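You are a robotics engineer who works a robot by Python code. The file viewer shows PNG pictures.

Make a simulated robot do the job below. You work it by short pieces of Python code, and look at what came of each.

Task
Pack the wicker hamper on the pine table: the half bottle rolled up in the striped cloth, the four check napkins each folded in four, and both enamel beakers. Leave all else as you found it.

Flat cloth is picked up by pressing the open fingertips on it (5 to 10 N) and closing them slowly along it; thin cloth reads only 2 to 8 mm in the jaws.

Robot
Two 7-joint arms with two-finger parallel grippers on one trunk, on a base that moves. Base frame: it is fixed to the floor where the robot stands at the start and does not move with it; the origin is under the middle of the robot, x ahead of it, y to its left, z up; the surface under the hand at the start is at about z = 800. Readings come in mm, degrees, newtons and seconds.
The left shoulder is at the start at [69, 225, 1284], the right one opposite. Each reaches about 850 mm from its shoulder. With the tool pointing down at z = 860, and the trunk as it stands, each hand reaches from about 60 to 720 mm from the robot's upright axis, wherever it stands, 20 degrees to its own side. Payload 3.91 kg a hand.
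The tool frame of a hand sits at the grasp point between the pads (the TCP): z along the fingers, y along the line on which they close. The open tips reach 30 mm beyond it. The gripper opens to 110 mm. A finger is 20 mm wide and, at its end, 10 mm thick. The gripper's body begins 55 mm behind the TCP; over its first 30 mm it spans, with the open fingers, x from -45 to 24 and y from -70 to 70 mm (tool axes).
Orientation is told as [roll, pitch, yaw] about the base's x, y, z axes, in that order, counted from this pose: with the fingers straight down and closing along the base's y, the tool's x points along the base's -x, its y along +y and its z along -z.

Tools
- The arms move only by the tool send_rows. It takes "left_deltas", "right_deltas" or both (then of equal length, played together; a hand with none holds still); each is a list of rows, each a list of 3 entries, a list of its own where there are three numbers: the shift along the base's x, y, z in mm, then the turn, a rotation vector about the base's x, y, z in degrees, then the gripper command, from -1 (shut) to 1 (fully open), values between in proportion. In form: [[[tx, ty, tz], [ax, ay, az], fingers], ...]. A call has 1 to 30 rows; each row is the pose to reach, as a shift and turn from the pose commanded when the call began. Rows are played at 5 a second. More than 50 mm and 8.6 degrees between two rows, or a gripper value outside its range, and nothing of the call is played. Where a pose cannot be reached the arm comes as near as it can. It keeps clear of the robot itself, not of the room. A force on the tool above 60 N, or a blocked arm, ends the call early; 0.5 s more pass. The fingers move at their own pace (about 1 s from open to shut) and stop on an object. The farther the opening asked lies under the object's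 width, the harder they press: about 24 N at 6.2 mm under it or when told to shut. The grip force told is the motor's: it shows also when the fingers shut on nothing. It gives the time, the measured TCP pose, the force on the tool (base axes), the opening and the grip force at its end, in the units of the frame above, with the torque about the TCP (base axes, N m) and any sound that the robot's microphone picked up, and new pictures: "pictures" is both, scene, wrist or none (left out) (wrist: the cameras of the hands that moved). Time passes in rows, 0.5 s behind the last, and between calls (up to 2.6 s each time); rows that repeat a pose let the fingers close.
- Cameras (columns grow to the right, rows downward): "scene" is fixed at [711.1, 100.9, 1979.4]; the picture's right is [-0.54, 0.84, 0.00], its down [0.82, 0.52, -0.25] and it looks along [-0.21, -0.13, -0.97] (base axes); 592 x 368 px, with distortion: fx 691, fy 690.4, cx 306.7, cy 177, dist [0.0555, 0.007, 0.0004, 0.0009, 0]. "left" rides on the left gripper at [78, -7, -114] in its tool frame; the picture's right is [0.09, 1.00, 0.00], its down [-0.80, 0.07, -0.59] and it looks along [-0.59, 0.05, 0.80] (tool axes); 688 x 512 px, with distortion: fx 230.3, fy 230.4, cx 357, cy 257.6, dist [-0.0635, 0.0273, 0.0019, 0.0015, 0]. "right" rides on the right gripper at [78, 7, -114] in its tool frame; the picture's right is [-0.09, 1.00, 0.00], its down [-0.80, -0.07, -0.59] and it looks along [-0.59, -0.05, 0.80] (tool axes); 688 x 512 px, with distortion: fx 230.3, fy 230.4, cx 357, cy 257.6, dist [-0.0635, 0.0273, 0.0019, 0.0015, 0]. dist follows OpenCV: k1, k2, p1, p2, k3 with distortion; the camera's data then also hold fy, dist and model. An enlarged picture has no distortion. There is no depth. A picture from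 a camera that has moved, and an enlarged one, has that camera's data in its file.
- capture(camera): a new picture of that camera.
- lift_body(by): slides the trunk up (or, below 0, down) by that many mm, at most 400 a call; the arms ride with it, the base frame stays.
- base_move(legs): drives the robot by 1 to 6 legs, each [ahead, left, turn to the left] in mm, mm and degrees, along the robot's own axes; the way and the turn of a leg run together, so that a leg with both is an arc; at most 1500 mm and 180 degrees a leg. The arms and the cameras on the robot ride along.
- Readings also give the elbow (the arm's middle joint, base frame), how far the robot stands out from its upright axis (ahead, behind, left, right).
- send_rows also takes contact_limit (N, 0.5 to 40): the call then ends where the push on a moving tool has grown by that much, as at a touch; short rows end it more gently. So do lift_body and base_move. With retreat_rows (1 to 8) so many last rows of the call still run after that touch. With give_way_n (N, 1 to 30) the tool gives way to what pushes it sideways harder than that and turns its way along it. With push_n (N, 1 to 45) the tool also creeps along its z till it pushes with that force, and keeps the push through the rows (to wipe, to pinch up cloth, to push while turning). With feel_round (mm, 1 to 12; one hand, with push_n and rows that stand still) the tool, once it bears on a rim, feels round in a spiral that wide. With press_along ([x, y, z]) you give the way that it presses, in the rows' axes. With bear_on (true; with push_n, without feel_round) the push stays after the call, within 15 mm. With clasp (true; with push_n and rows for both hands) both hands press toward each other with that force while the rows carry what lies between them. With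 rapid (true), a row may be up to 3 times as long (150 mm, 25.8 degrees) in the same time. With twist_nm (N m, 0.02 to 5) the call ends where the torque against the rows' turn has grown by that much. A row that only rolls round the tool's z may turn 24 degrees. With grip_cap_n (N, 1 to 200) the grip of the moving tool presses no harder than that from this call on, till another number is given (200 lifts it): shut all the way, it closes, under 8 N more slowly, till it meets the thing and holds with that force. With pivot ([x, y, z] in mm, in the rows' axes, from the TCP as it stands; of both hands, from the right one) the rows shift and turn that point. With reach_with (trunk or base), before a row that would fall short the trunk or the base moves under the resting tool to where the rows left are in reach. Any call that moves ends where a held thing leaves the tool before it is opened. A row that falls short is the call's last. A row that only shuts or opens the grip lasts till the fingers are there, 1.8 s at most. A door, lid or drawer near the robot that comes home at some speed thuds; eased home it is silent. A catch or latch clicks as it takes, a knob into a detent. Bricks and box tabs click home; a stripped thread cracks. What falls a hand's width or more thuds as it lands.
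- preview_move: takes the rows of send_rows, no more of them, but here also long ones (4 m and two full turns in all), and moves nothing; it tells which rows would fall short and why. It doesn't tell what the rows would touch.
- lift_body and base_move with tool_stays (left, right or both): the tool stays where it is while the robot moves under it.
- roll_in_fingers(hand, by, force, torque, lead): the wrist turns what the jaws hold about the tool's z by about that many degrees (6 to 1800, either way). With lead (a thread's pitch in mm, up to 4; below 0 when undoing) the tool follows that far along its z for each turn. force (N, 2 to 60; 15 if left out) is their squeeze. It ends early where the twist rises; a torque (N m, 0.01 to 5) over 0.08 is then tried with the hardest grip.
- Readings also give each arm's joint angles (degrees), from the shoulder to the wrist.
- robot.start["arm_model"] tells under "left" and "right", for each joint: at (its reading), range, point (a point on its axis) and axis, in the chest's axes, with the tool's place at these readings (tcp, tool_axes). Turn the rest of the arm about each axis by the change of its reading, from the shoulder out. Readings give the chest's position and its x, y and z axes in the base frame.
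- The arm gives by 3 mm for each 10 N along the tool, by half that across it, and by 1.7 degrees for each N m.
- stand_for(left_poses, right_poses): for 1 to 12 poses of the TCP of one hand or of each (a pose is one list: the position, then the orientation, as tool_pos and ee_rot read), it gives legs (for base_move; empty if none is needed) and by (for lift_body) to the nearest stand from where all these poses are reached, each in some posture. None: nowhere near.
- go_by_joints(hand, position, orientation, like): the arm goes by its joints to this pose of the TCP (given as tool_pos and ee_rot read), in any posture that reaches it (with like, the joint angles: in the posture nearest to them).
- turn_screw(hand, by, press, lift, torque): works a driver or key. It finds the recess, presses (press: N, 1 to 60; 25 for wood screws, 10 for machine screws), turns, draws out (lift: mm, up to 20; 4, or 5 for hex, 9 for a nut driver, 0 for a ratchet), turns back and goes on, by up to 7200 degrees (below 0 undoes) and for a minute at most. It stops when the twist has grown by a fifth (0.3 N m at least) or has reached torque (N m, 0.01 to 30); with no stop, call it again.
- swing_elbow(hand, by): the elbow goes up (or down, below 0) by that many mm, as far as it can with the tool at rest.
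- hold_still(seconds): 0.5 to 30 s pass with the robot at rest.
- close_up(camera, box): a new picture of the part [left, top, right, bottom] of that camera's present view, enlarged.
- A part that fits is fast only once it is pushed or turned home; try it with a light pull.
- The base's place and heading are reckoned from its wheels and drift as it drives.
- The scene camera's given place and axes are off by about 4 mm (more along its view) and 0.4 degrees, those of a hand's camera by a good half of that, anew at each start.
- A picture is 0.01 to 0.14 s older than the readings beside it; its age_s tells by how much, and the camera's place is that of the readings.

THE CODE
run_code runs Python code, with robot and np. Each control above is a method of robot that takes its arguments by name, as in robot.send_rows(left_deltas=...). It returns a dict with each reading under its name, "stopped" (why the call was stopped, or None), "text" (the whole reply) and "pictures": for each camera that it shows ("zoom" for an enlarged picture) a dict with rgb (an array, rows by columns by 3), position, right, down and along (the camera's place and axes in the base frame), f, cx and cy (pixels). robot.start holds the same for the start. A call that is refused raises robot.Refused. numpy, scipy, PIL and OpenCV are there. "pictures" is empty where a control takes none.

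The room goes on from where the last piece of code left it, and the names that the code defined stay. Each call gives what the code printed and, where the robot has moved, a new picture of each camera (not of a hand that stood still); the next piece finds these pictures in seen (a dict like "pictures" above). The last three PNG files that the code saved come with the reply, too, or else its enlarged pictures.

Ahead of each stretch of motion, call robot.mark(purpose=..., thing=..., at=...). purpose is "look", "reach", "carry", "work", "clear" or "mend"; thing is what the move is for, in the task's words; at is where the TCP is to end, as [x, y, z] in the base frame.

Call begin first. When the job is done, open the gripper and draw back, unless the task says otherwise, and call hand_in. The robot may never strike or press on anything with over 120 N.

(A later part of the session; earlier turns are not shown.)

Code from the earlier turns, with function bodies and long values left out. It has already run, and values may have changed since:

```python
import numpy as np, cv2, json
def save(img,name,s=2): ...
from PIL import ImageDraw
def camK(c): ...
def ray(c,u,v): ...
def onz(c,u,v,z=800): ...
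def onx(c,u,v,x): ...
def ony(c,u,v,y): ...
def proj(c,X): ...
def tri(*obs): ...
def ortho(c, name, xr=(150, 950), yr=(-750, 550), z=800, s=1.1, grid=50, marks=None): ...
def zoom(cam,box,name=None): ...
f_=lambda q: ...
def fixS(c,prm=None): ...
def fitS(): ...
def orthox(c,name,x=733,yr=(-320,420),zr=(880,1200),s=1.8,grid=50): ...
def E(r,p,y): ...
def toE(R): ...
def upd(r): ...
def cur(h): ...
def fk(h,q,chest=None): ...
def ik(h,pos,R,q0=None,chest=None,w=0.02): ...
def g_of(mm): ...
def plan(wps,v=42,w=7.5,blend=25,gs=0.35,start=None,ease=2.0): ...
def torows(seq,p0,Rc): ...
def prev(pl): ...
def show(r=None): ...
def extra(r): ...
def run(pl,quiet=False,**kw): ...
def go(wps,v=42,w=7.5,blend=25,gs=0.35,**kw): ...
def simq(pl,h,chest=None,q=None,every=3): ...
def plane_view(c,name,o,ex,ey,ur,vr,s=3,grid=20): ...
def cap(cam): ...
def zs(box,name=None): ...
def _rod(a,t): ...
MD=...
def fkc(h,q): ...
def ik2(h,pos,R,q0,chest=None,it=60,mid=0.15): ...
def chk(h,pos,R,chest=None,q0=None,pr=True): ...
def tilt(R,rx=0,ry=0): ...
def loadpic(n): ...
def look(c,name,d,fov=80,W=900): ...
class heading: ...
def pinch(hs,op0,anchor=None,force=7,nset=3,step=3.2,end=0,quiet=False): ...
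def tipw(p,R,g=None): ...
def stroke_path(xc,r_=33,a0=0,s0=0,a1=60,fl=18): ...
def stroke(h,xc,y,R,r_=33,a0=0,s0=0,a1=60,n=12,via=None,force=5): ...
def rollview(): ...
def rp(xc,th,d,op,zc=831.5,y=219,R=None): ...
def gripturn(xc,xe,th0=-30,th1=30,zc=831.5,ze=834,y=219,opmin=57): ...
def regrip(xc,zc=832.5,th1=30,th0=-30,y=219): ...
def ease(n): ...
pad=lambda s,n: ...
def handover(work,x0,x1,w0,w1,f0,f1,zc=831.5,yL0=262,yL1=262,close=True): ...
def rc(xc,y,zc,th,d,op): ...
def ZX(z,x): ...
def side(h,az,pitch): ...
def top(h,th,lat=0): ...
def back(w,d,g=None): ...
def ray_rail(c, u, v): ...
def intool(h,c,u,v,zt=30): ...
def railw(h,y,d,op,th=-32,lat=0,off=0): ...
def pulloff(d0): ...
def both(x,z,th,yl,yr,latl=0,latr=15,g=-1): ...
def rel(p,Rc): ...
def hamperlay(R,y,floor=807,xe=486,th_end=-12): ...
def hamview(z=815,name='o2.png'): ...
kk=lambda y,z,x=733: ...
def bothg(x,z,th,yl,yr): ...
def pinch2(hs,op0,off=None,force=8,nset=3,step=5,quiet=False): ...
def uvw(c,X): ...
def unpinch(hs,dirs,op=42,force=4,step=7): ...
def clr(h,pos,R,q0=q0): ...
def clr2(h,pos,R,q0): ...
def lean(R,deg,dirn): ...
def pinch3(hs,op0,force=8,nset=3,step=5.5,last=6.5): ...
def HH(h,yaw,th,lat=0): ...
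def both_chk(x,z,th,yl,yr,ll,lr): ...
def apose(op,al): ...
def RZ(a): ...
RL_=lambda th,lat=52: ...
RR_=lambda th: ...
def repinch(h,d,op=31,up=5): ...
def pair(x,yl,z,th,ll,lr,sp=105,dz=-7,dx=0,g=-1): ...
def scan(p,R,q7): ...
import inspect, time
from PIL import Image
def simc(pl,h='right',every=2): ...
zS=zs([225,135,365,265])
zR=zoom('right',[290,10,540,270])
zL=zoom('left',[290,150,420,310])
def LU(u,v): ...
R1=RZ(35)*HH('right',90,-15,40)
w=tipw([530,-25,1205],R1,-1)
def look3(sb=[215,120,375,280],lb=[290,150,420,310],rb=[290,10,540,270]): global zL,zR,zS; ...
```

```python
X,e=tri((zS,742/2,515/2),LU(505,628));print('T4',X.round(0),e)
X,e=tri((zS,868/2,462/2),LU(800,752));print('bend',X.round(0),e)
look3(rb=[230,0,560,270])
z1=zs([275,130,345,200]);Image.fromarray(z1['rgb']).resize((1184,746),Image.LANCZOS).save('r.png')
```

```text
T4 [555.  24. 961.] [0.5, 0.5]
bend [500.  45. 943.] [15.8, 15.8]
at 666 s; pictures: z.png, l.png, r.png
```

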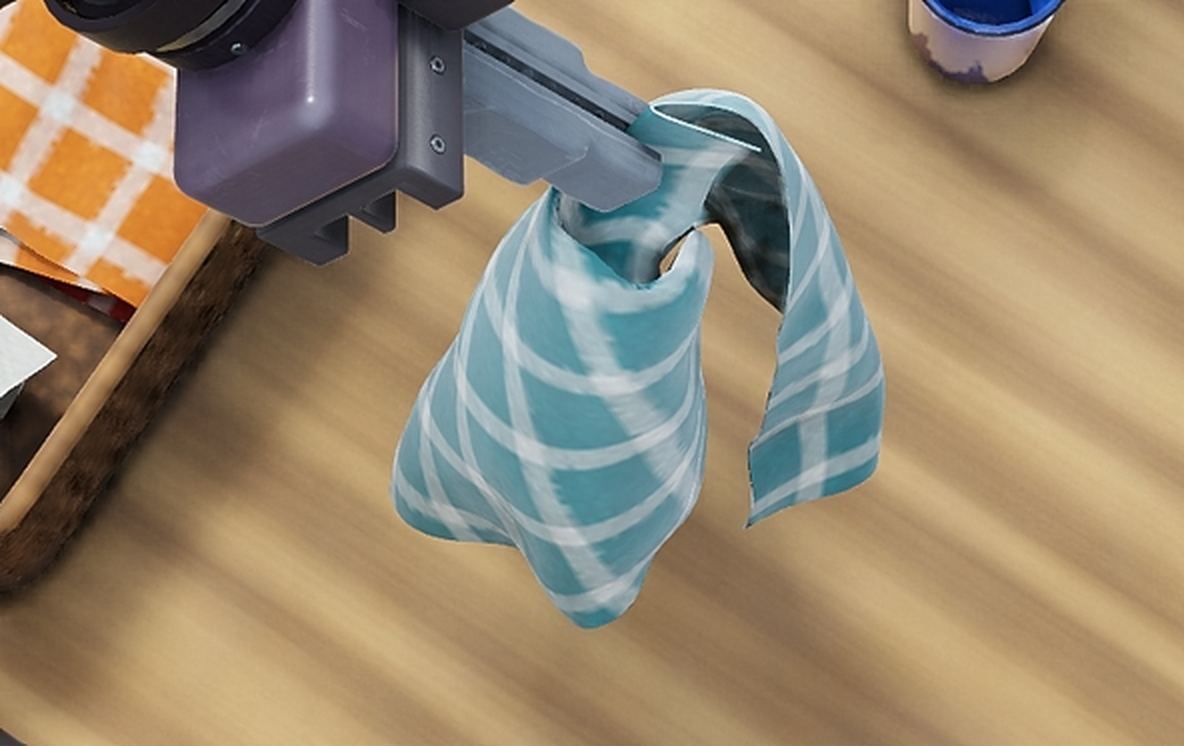

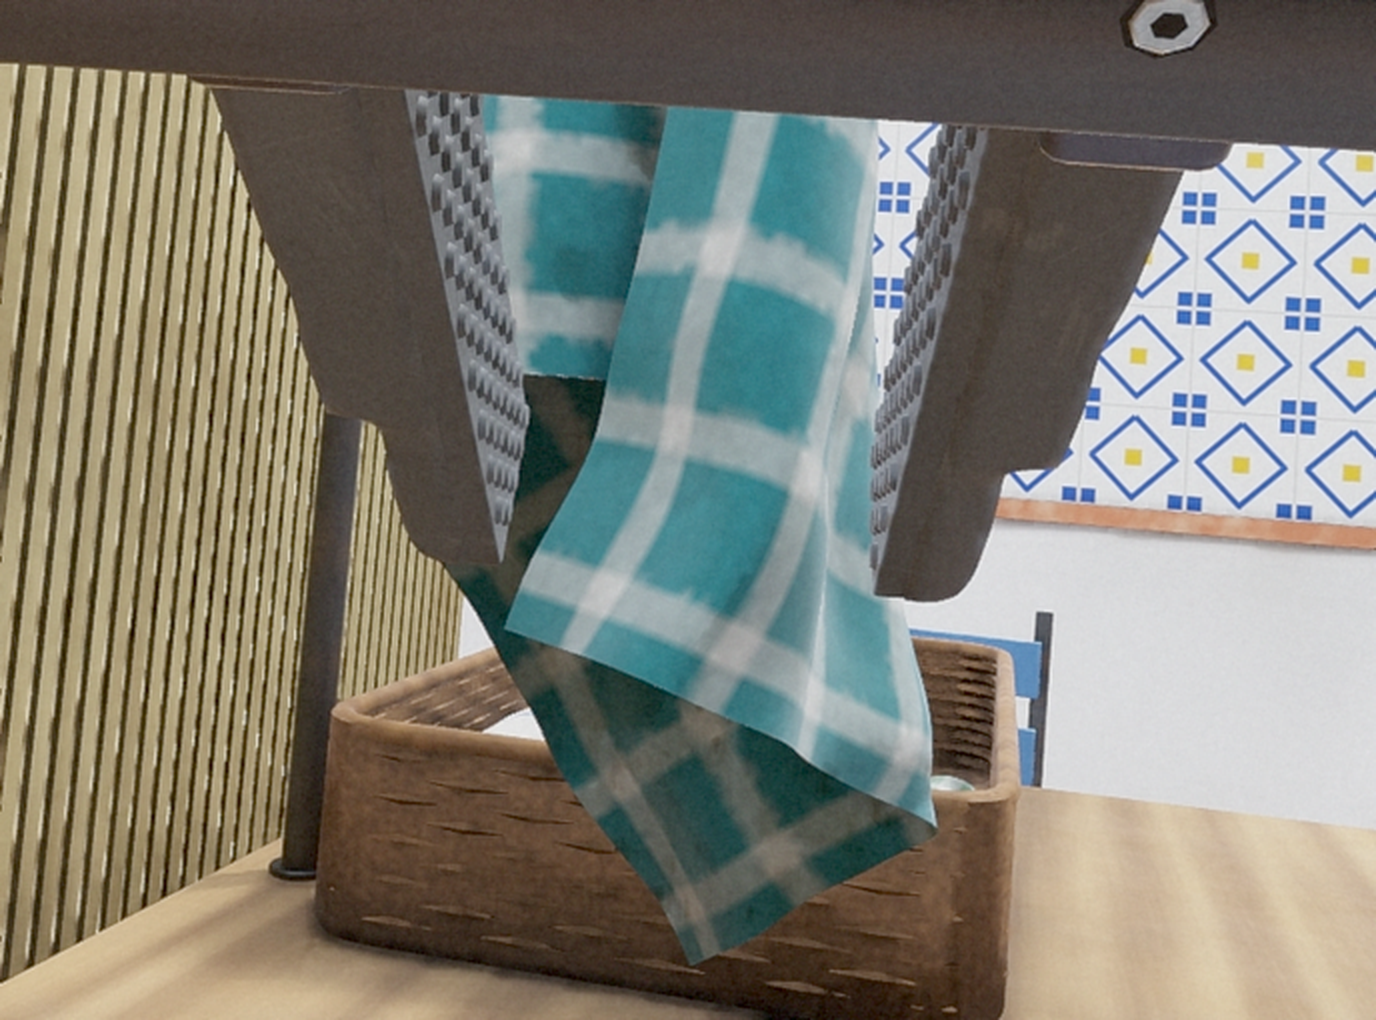

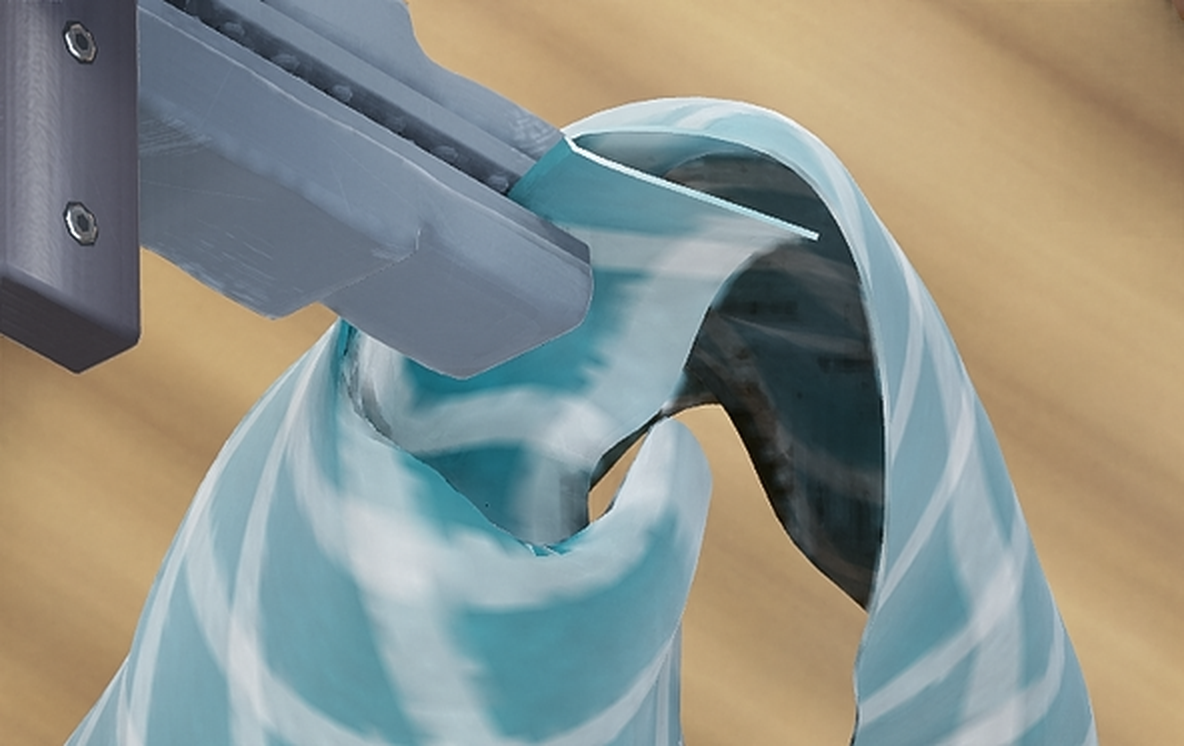

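```python
R1=RZ(25)*HH('right',90,-28,10)
w=tipw([535,-25,1215],R1,-1)
robot.mark(purpose='work',thing='turn the hanging teal napkin so its corner faces the left hand',at=list(map(float,w[0].round(0))))
pl=plan({'right':[w]},v=30,w=5);simc(pl,every=20)
r=run(pl)
```

```text
0 [ 536.  -45. 1229.] q [ 125.   31. -121.   84.  -39.   60.   39.] err 0 0.0 elbow [ 292. -362. 1442.] wrist [ 568. -164. 1373.] post 247
8 [ 525.  -36. 1241.] q [ 139.   30. -119.  105.  -48.   24.   56.] err 0 0.0 elbow [ 253. -360. 1490.] wrist [ 459. -103. 1406.] post 236
  >> right joints allow a turn about the tool's z of: [120.0, -240.0]
  >> stops so far: 1
L [479.9, 200.6, 1010.5] [0.1, -57.8, -80.0] F [-0.5, -1.2, 0.4] op 39.5 gf 0.1 q [46, 71, -60, 101, -45, 32, 41]
R [524.9, -35.4, 1240.8] [-28.5, -9.0, 119.9] F [1.5, 2.4, -2.0] op 2.0 gf 23.7 q [139, 31, -119, 106, -48, 23, 57]
t 668.2 chest [3.1, 0.1, 1295.5] base [3.9, 0.6, -0.1]
at 668 s; pictures: scene, right
```

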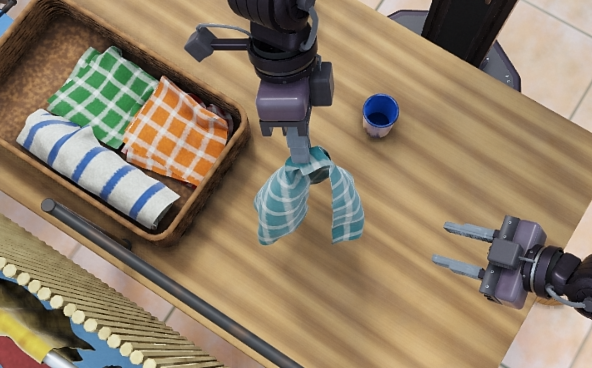

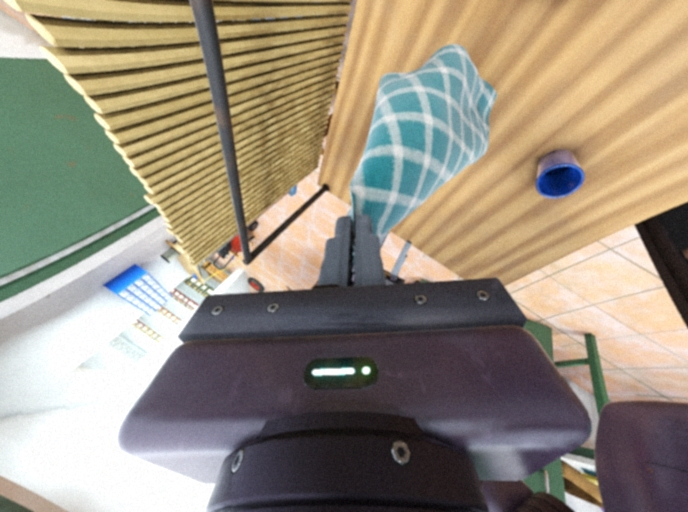

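```python
look3(rb=[230,0,560,270])
```

```text
at 671 s; pictures: z.png, r.png, l.png
```

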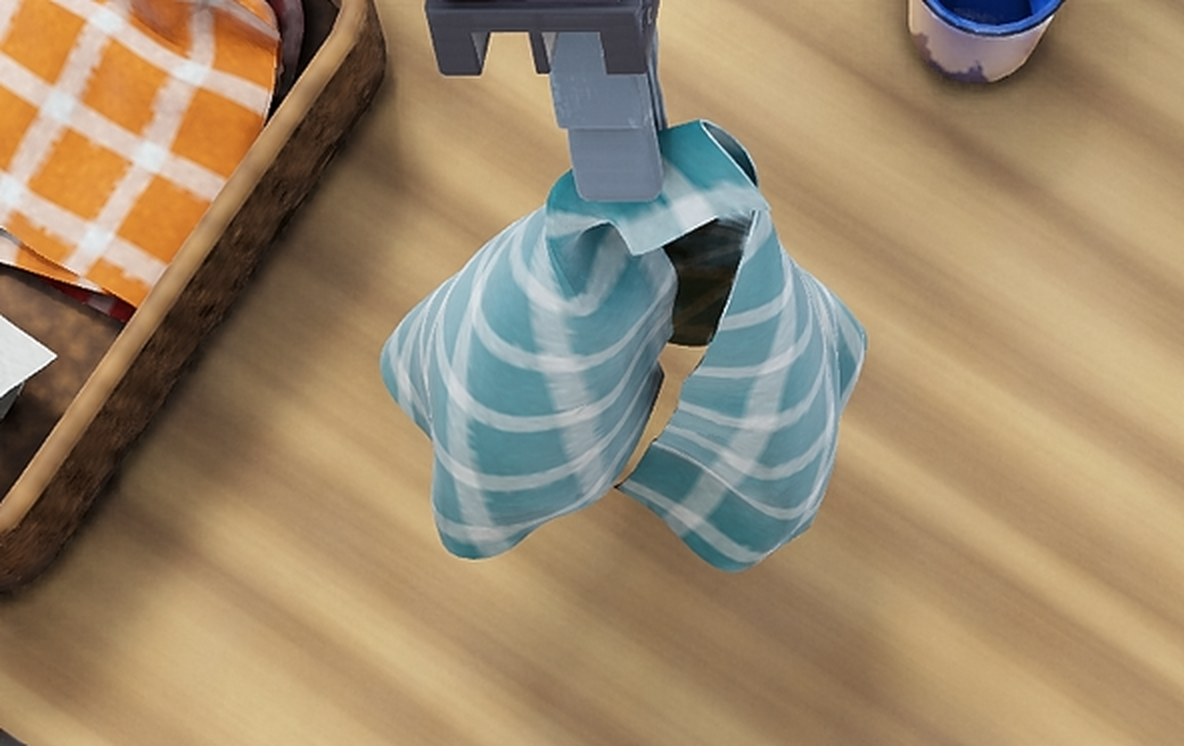

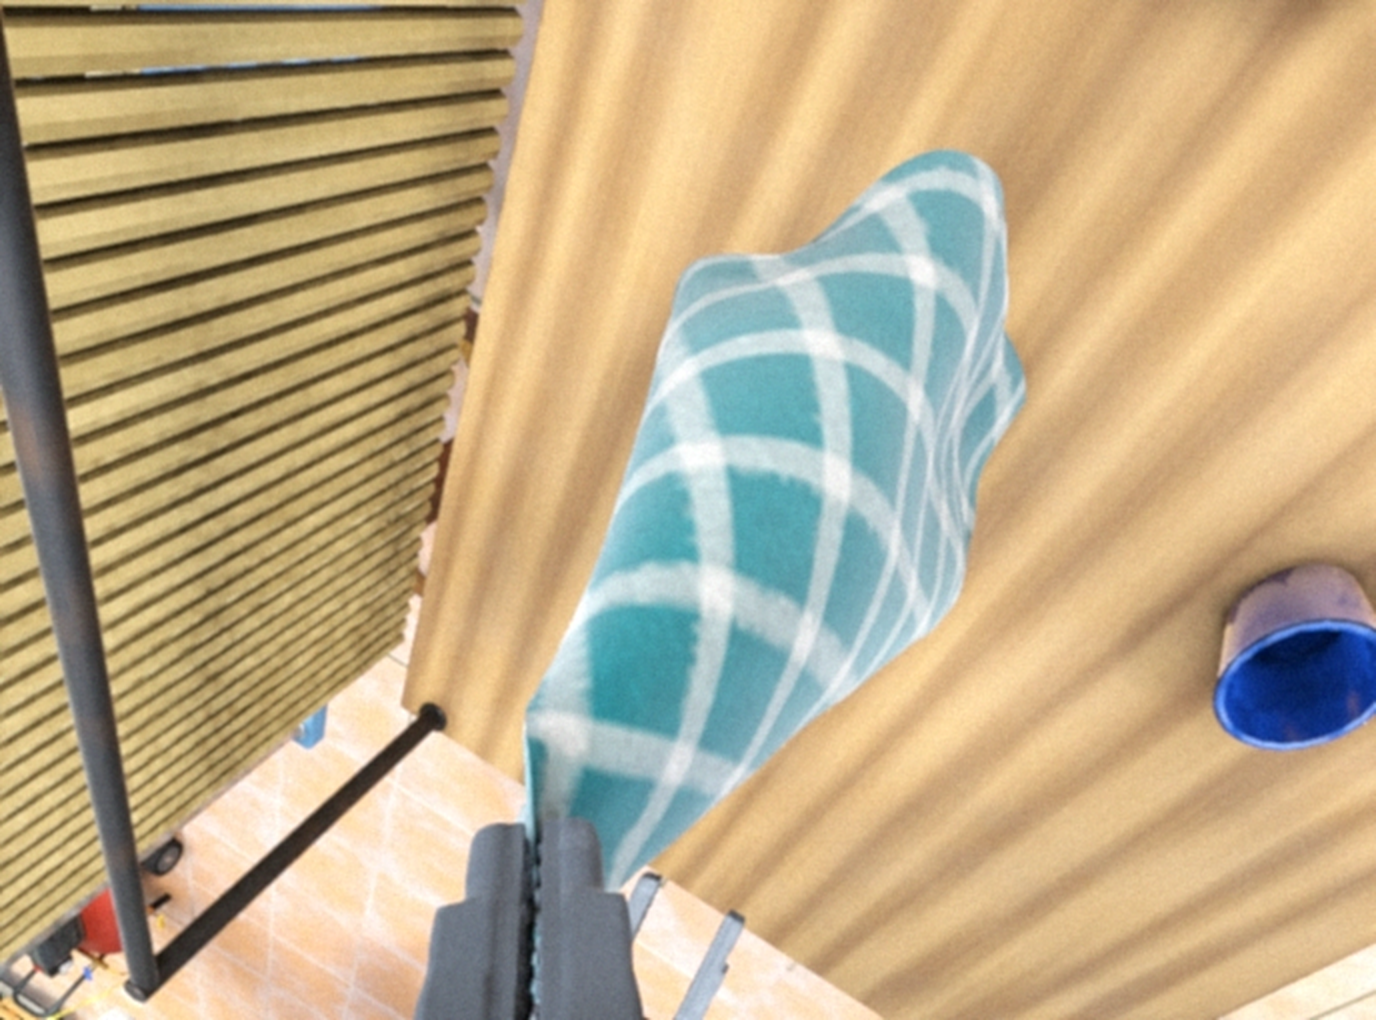

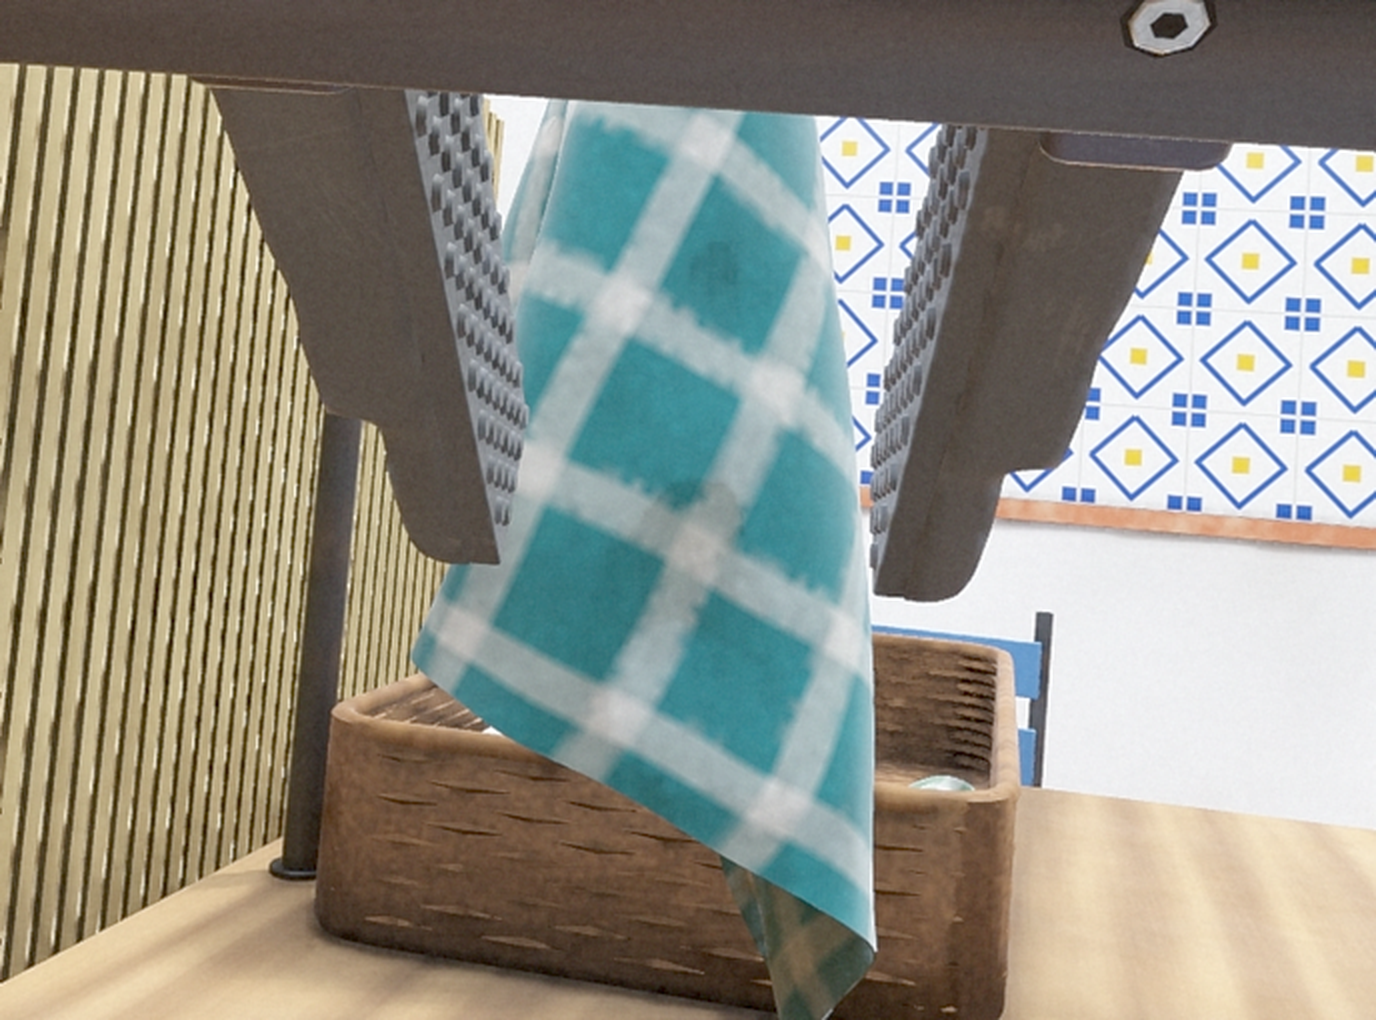

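```python
def onsph(c,u,v,C,r):
    p,d=ray(c,u,v);b=d@(p-C);disc=b*b-((p-C)@(p-C)-r*r)
    return p+d*(-b+np.sqrt(max(disc,0)))
Cg=np.array([535,-25,1215.])
for nm,u,v,rr in[('T4',617,487,278),('r1',680,540,280),('r2',740,570,285),('r3',810,530,300),('r4',865,345,350),('e1',655,440,240),('e2',700,355,160),('T2',662,372,235),('s1',645,430,236),('s2',620,480,238),('s3',560,520,243),('s4',480,558,255),('s5',382,365,320)]:
    print(nm,onsph(zS,u/2,v/2,Cg,rr).round(0))
X,e=tri((zS,740/2,570/2),LU(413,665));print('r2',X.round(0),e,np.linalg.norm(X-Cg))
X,e=tri((zS,865/2,345/2),LU(876,950));print('r4',X.round(0),e,np.linalg.norm(X-Cg))
X,e=tri((zS,470/2,556/2),(zR,695/2,258/2));print('s4',X.round(0),e,np.linalg.norm(X-Cg))
X,e=tri((zS,382/2,365/2),(zR,945/2,150/2));print('s5',X.round(0),e,np.linalg.norm(X-Cg))
zS=zs([245,135,375,255]);Image.fromarray(zS['rgb']).resize((1184,746),Image.LANCZOS).save('z.png')
zL=zoom('left',[290,130,420,260]);a=(255*(zL['rgb']/255.)**0.65).astype(np.uint8);Image.fromarray(a[::-1,::-1]).resize((a.shape[1]*2,a.shape[0]*2),Image.LANCZOS).save('l.png')
print(MD['left']['rg'])
```

```text
T4 [567. -17. 939.]
r1 [570.  10. 939.]
r2 [568.  32. 938.]
r3 [542.  43. 923.]
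r4 [468.  22. 875.]
e1 [553. -11. 976.]
e2 [ 537.   -5. 1056.]
T2 [534. -21. 980.]
s1 [552. -15. 980.]
s2 [570. -13. 980.]
s3 [591. -22. 979.]
s4 [614. -37. 973.]
s5 [ 570. -111.  909.]
r2 [571.  33. 952.] [1.1, 1.1] 271.3884118898118
r4 [471.  23. 903.] [2.9, 2.9] 322.4726931374333
s4 [616. -45. 957.] [3.7, 3.7] 271.72684093554574
s5 [ 567. -103.  928.] [7.4, 7.4] 298.64536563998223
[[ -66.  170.]
 [ -23.  147.]
 [-147.  147.]
 [   2.  144.]
 [ -84.   84.]
 [-115.  115.]
 [-172.  172.]]
at 674 s; pictures: z.png, l.png
```

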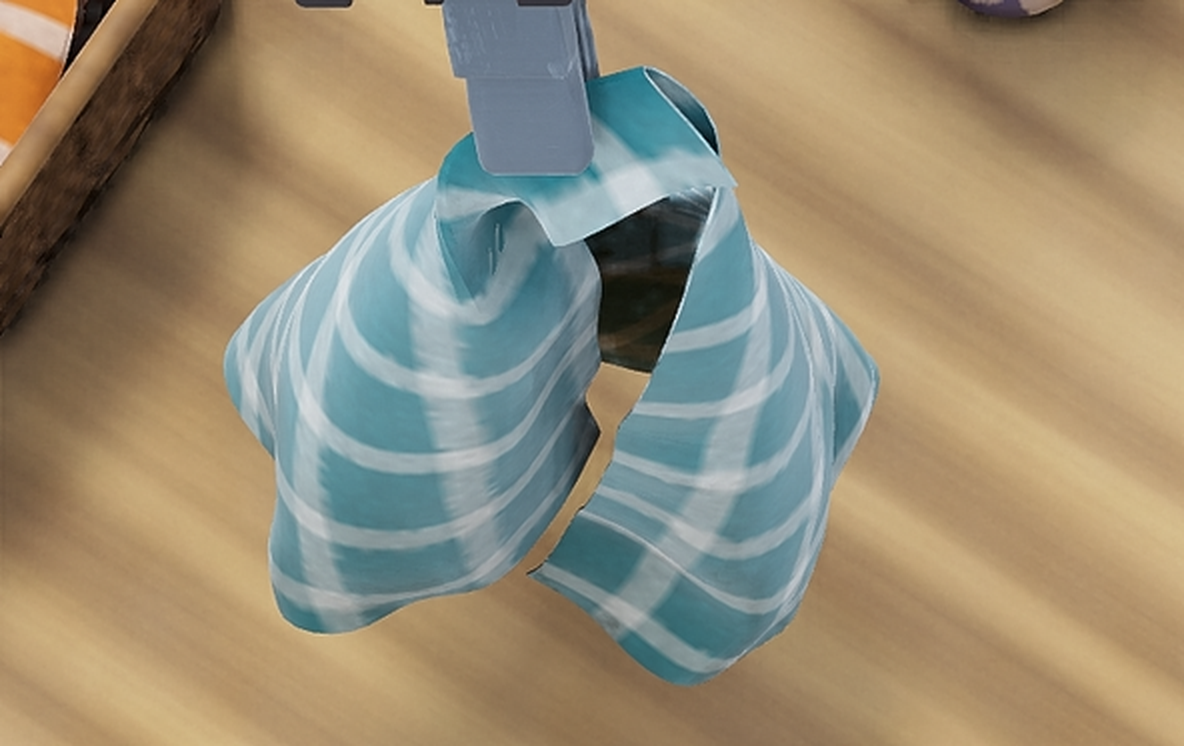

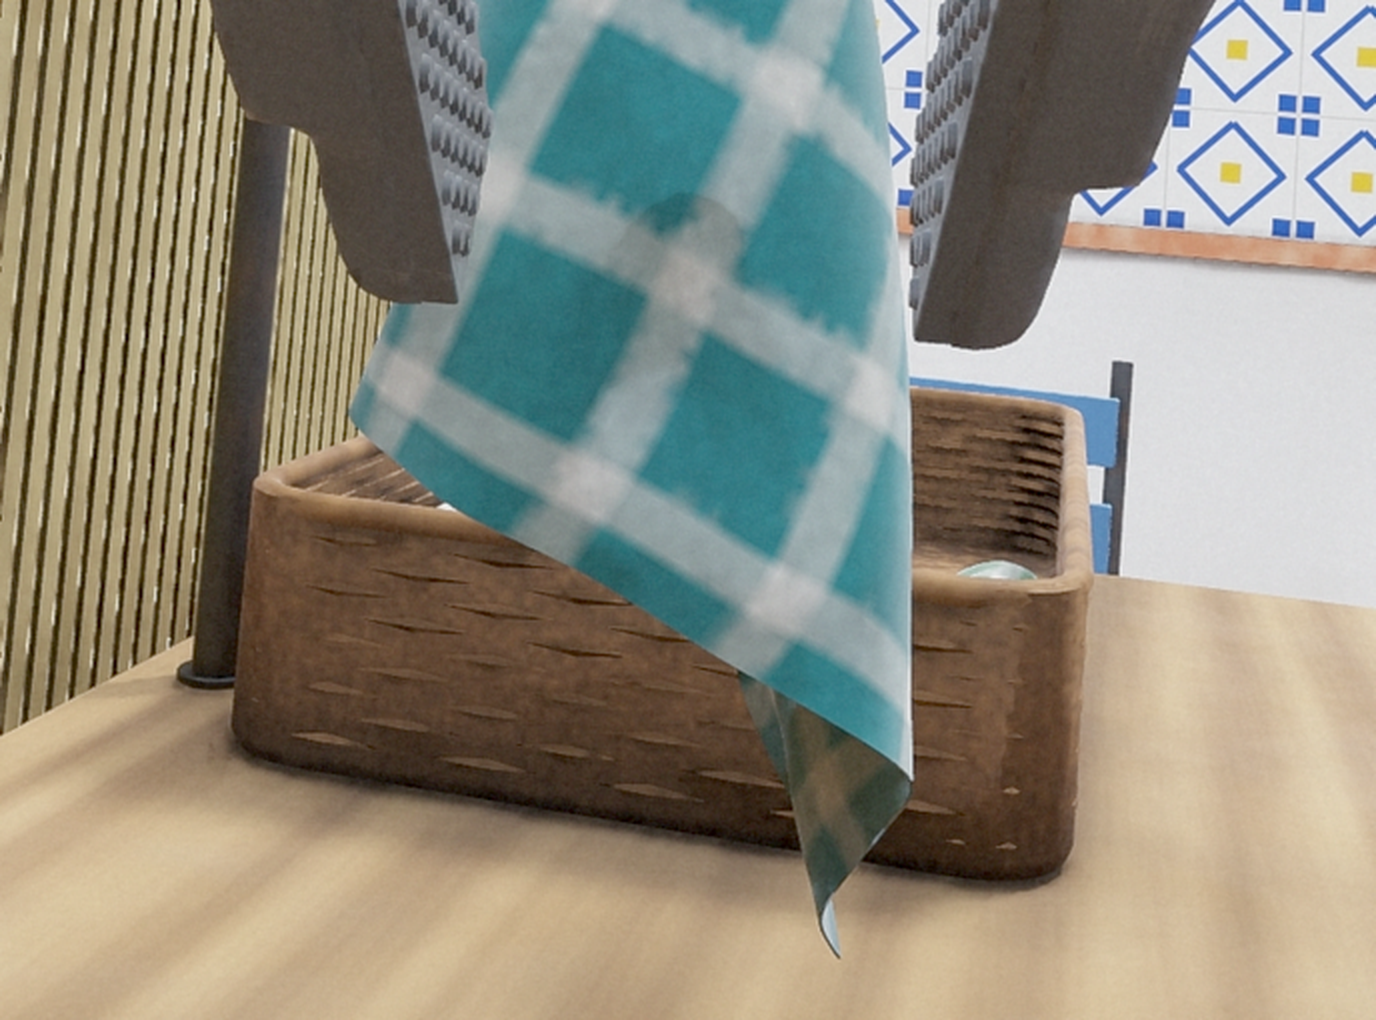

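```python
import scipy.sparse as sp_, scipy.sparse.linalg as spl_
class Cloth:
    def __init__(s,Lu=310,Lv=290,h=10.,Lb=26.,dt=0.02,ks=3e3,kd=3e2):
        s.nu=int(Lu/h)+1;s.nv=int(Lv/h)+1;s.h=h;N=s.nu*s.nv;s.N=N;I=np.arange(N).reshape(s.nu,s.nv);s.I=I;g=9810.;s.dt=dt
        ed=np.vstack([np.c_[I[:-1].ravel(),I[1:].ravel()],np.c_[I[:,:-1].ravel(),I[:,1:].ravel()]]);n1=len(ed)
        ed=np.vstack([ed,np.c_[I[:-1,:-1].ravel(),I[1:,1:].ravel()],np.c_[I[1:,:-1].ravel(),I[:-1,1:].ravel()]])
        s.L=np.r_[np.full(n1,h),np.full(len(ed)-n1,h*2**.5)];s.w=np.r_[np.full(n1,ks),np.full(len(ed)-n1,kd)]*g/h
        m=len(ed);s.D=sp_.csr_matrix((np.r_[np.ones(m),-np.ones(m)],(np.r_[np.arange(m),np.arange(m)],np.r_[ed[:,1],ed[:,0]])),shape=(m,N))
        def st(cols,co):
            k=len(cols[0]);return sp_.csr_matrix((np.concatenate([np.full(k,c) for c in co]),(np.tile(np.arange(k),len(co)),np.concatenate(cols))),shape=(k,N))
        A=st([I[:-2].ravel(),I[1:-1].ravel(),I[2:].ravel()],[1,-2,1]);B=st([I[:,:-2].ravel(),I[:,1:-1].ravel(),I[:,2:].ravel()],[1,-2,1]);C=st([I[:-1,:-1].ravel(),I[1:,1:].ravel(),I[1:,:-1].ravel(),I[:-1,1:].ravel()],[1,1,-1,-1])
        s.K=g*Lb**3/h**4*(A.T@A+B.T@B+2*C.T@C)+s.D.T@sp_.diags(s.w)@s.D
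    def pin(s,ids,loc):
        s.ids=np.array(ids);s.loc=np.array(loc,float);W=np.zeros(s.N);W[s.ids]=1e9;s.W=W
        s.lu=spl_.splu((s.K+sp_.diags(W+1/s.dt**2)).tocsc())
    def step(s,p,R,it=12,damp=0.9):
        y=s.x+s.v*s.dt*damp+np.array([0,0,-9810.])*s.dt**2;b0=y/s.dt**2;b0[s.ids]+=1e9*(p+s.loc@R.T);x=s.x+s.v*s.dt*damp;xp=x;om=1
        for k in range(it):
            d=s.D@x;d*=(s.L*s.w/np.linalg.norm(d,axis=1))[:,None];xn=s.lu.solve(b0+s.D.T@d)
            om=1 if k<2 else (2/(2-.995**2) if k==2 else 4/(4-.995**2*om))
            x,xp=om*(xn-xp)+xp,x
        s.v=(x-s.x)/s.dt;s.x=x
def mk(Lb=26):
    c=Cloth(Lb=Lb,ks=300,kd=30);ids=[];loc=[]
    for i in range(1,6):
        for j in(2,3,4): ids.append(c.I[i,j]);loc.append([(j-3)*10,np.sign(i-3)*1.5,-18+abs(i-3)*10])
    c.pin(ids,loc);return c
def init(c,p,R):
    U,V=np.meshgrid(np.arange(c.nu)*c.h,np.arange(c.nv)*c.h,indexing='ij');U=U.ravel();V=V.ravel()
    rr=np.hypot(U,V);ph=(np.arctan2(U,V+1e-6)-np.pi/4)/0.33
    s_=R[:,2]-R[:,0];s_[2]=0;s_/=np.linalg.norm(s_);t_=np.cross([0,0,1],s_)
    c.x=p+np.outer(-0.33*rr*np.cos(ph),s_)+np.outer(0.33*rr*np.sin(ph),t_)+np.outer(-0.944*rr+20,[0,0,1]);c.v=np.zeros_like(c.x)
t0=time.time();Rn=(RZ(25)*HH('right',90,-28,10)).as_matrix()
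im=Image.new('RGB',(1200,400),'white');dr=ImageDraw.Draw(im)
def draw(c,ox,oy,p,lab,k=1.6):
    X=c.x.reshape(c.nu,c.nv,3)-p
    f=lambda a:[(ox-k*q[1],oy-k*q[0]) for q in a]
    dr.line(f(X[-1]),fill='red',width=2);dr.line(f(X[:,-1]),fill='blue',width=2);dr.line(f(X[:,0]),fill='orange');dr.line(f(X[0]),fill='cyan');dr.text((ox-120,oy-140),lab,fill='black')
    dr.text(f(X[-1:,0])[0],'T4 %d'%X[-1,0,2],fill='black');dr.text(f(X[:1,-1])[0],'T2 %d'%X[0,-1,2],fill='black');dr.text(f(X[-1:,-1])[0],'T3 %d'%X[-1,-1,2],fill='black');dr.ellipse([ox-2,oy-2,ox+2,oy+2],fill='black')
CS={}
for n,Lb in enumerate((18,24,30)):
    c=mk(Lb);init(c,Cg,Rn)
    for k in range(200):c.step(Cg,Rn,it=20)
    CS[Lb]=c;draw(c,200+400*n,200,Cg,'Lb %d'%Lb);print(Lb,np.abs(c.v).max(),time.time()-t0)
im.save('o2.png')
```

```text
18 8.086806379782274 1.1640315055847168
24 0.10960547239378116 2.3127501010894775
30 0.006624843911140488 3.471405029296875
at 674 s; pictures: o2.png
```

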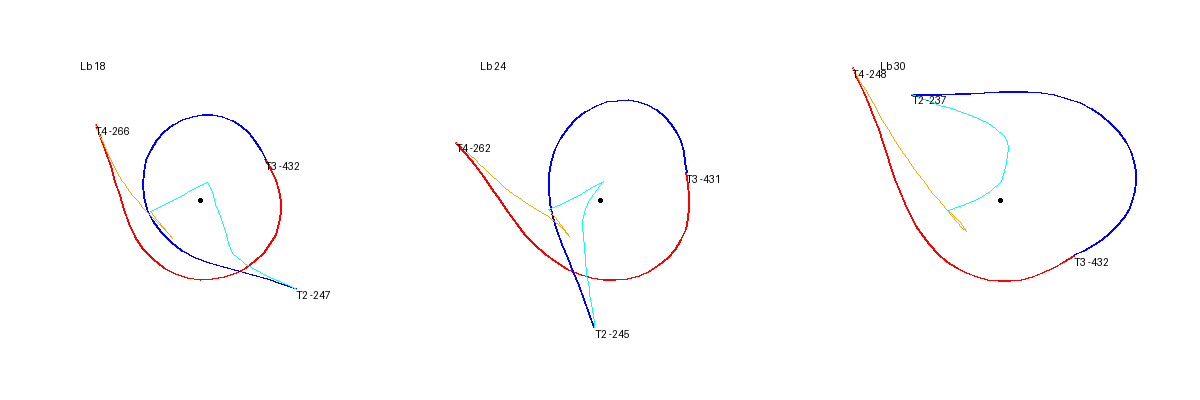

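```python
T3=onsph(*LU(838,958),Cg,392);print('T3',T3.round(0),onsph(*LU(838,958),Cg,380).round(0), zL['position'])
p_,d_=ray(*LU(838,958));print(d_.round(3))
for s_ in (340,380,420,460): X=p_+d_*s_;print(X.round(0),np.linalg.norm(X-Cg).round(0))
RLg=RZ(16)*HH('left',-90,0,108)
print(RLg.as_matrix().round(2))
wl=tipw([470,50,950],RLg,g_of(40)); wr=tipw([535,-25,1345],R1,-1)
pl=plan({'left':[wl],'right':[wr]},v=35,w=6.5)
simq(pl,'left');simc(pl,every=20);r=prev(pl)
```

```text
T3 [490. -75. 829.] [487. -51. 839.] [ 448.3  335.1 1006.2]
[ 0.092 -0.914 -0.396]
[480.  24. 872.] 351.0
[483. -12. 856.] 363.0
[487. -49. 840.] 379.0
[491. -85. 824.] 398.0
[[ 0.09  0.96  0.26]
 [-0.3   0.28 -0.91]
 [-0.95 -0.    0.31]]
0 [ 479.  195. 1007.] [ 45.  70. -60. 100. -43.  33.  41.] 0.0 0.0 elbow [ 159.  503. 1218.]
3 [473. 153. 984.] [ 31.  65. -58.  97. -23.  41.  41.] 0.0 0.0 elbow [ 152.  491. 1178.]
6 [467. 111. 960.] [ 22.  53. -56.  89. -10.  51.  38.] 0.0 0.0 elbow [ 150.  457. 1119.]
9 [462.  77. 941.] [ 17.  41. -55.  78.  -4.  61.  36.] 0.0 0.0 elbow [ 150.  410. 1071.]
0 [ 525.  -35. 1247.] q [ 139.   31. -119.  105.  -48.   24.   56.] err 0 0.0 elbow [ 251. -360. 1492.] wrist [ 459. -103. 1412.] post 235
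9 [ 525.  -36. 1371.] q [ 149.   25. -117.   91.  -57.   42.   52.] err 0 0.0 elbow [ 219. -334. 1532.] wrist [ 459. -103. 1536.] post 238
every row is in reach
at 674 s; pictures: scene
```

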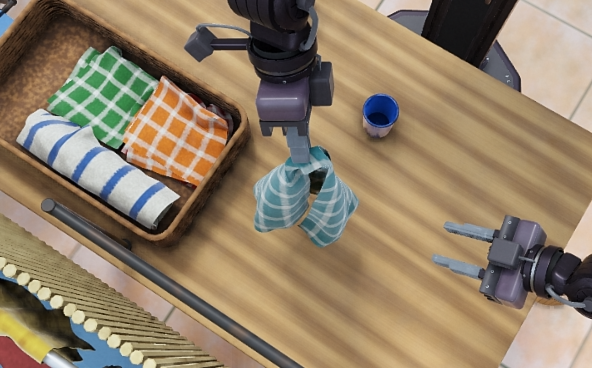

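```python
wl=tipw([456,80,988],RLg,g_of(40)); wr=tipw([535,15,1385],R1,-1)
pl=plan({'left':[wl],'right':[wr]},v=26,w=6)
r=prev(pl)
if 'every row' in r['text']:
    robot.mark(purpose='reach',thing='bottom corner of the hanging teal napkin',at=list(map(float,wl[0].round(0))))
    r=run(pl)
```

```text
every row is in reach
  >> left joints allow a turn about the tool's z of: [260.0, -180.0]
  >> right joints allow a turn about the tool's z of: [130.0, -250.0]
  >> stops so far: 1
L [448.2, 107.5, 978.6] [-179.4, -71.9, 105.3] F [-0.1, -2.6, -2.1] op 39.5 gf 0.1 q [13, 50, -52, 89, 1, 60, 43]
R [524.3, 4.3, 1410.6] [-28.5, -9.0, 119.9] F [0.9, 2.7, -0.6] op 2.0 gf 23.3 q [152, 17, -116, 81, -58, 47, 53]
t 677.6 chest [2.6, 0.2, 1294.6] base [3.9, 0.6, -0.1]
at 678 s; pictures: scene, right, left
```

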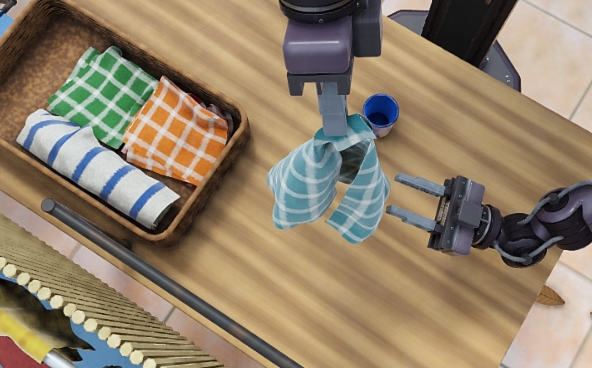

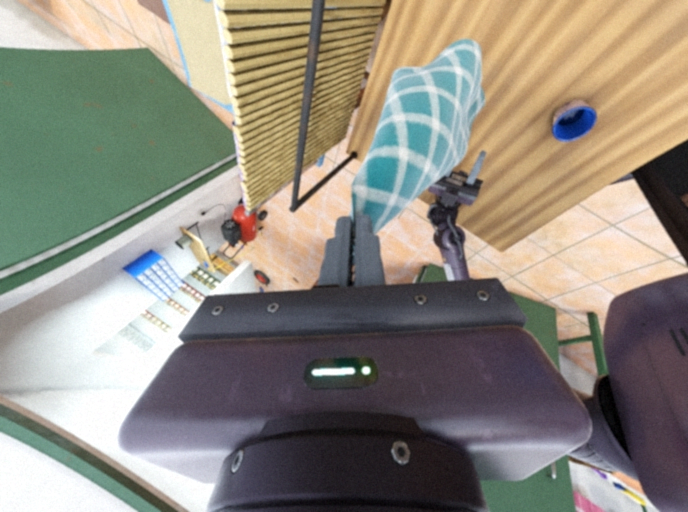

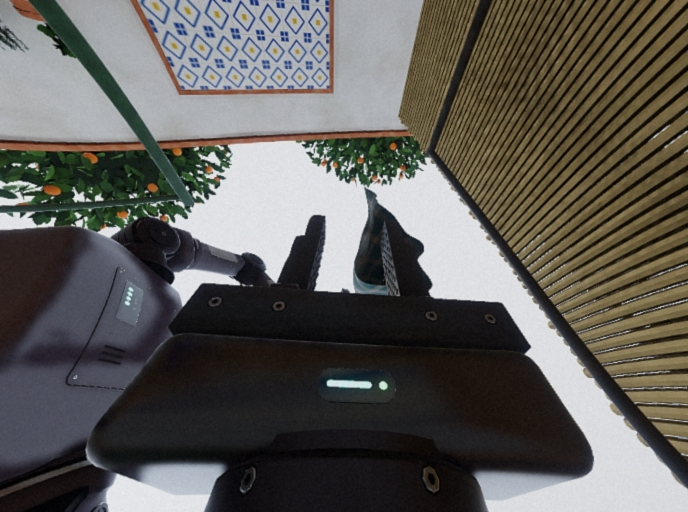

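```python
look3(sb=[235,120,435,320],lb=[270,110,450,310],rb=[330,20,530,220])
```

```text
at 678 s; pictures: z.png, r.png, l.png
```

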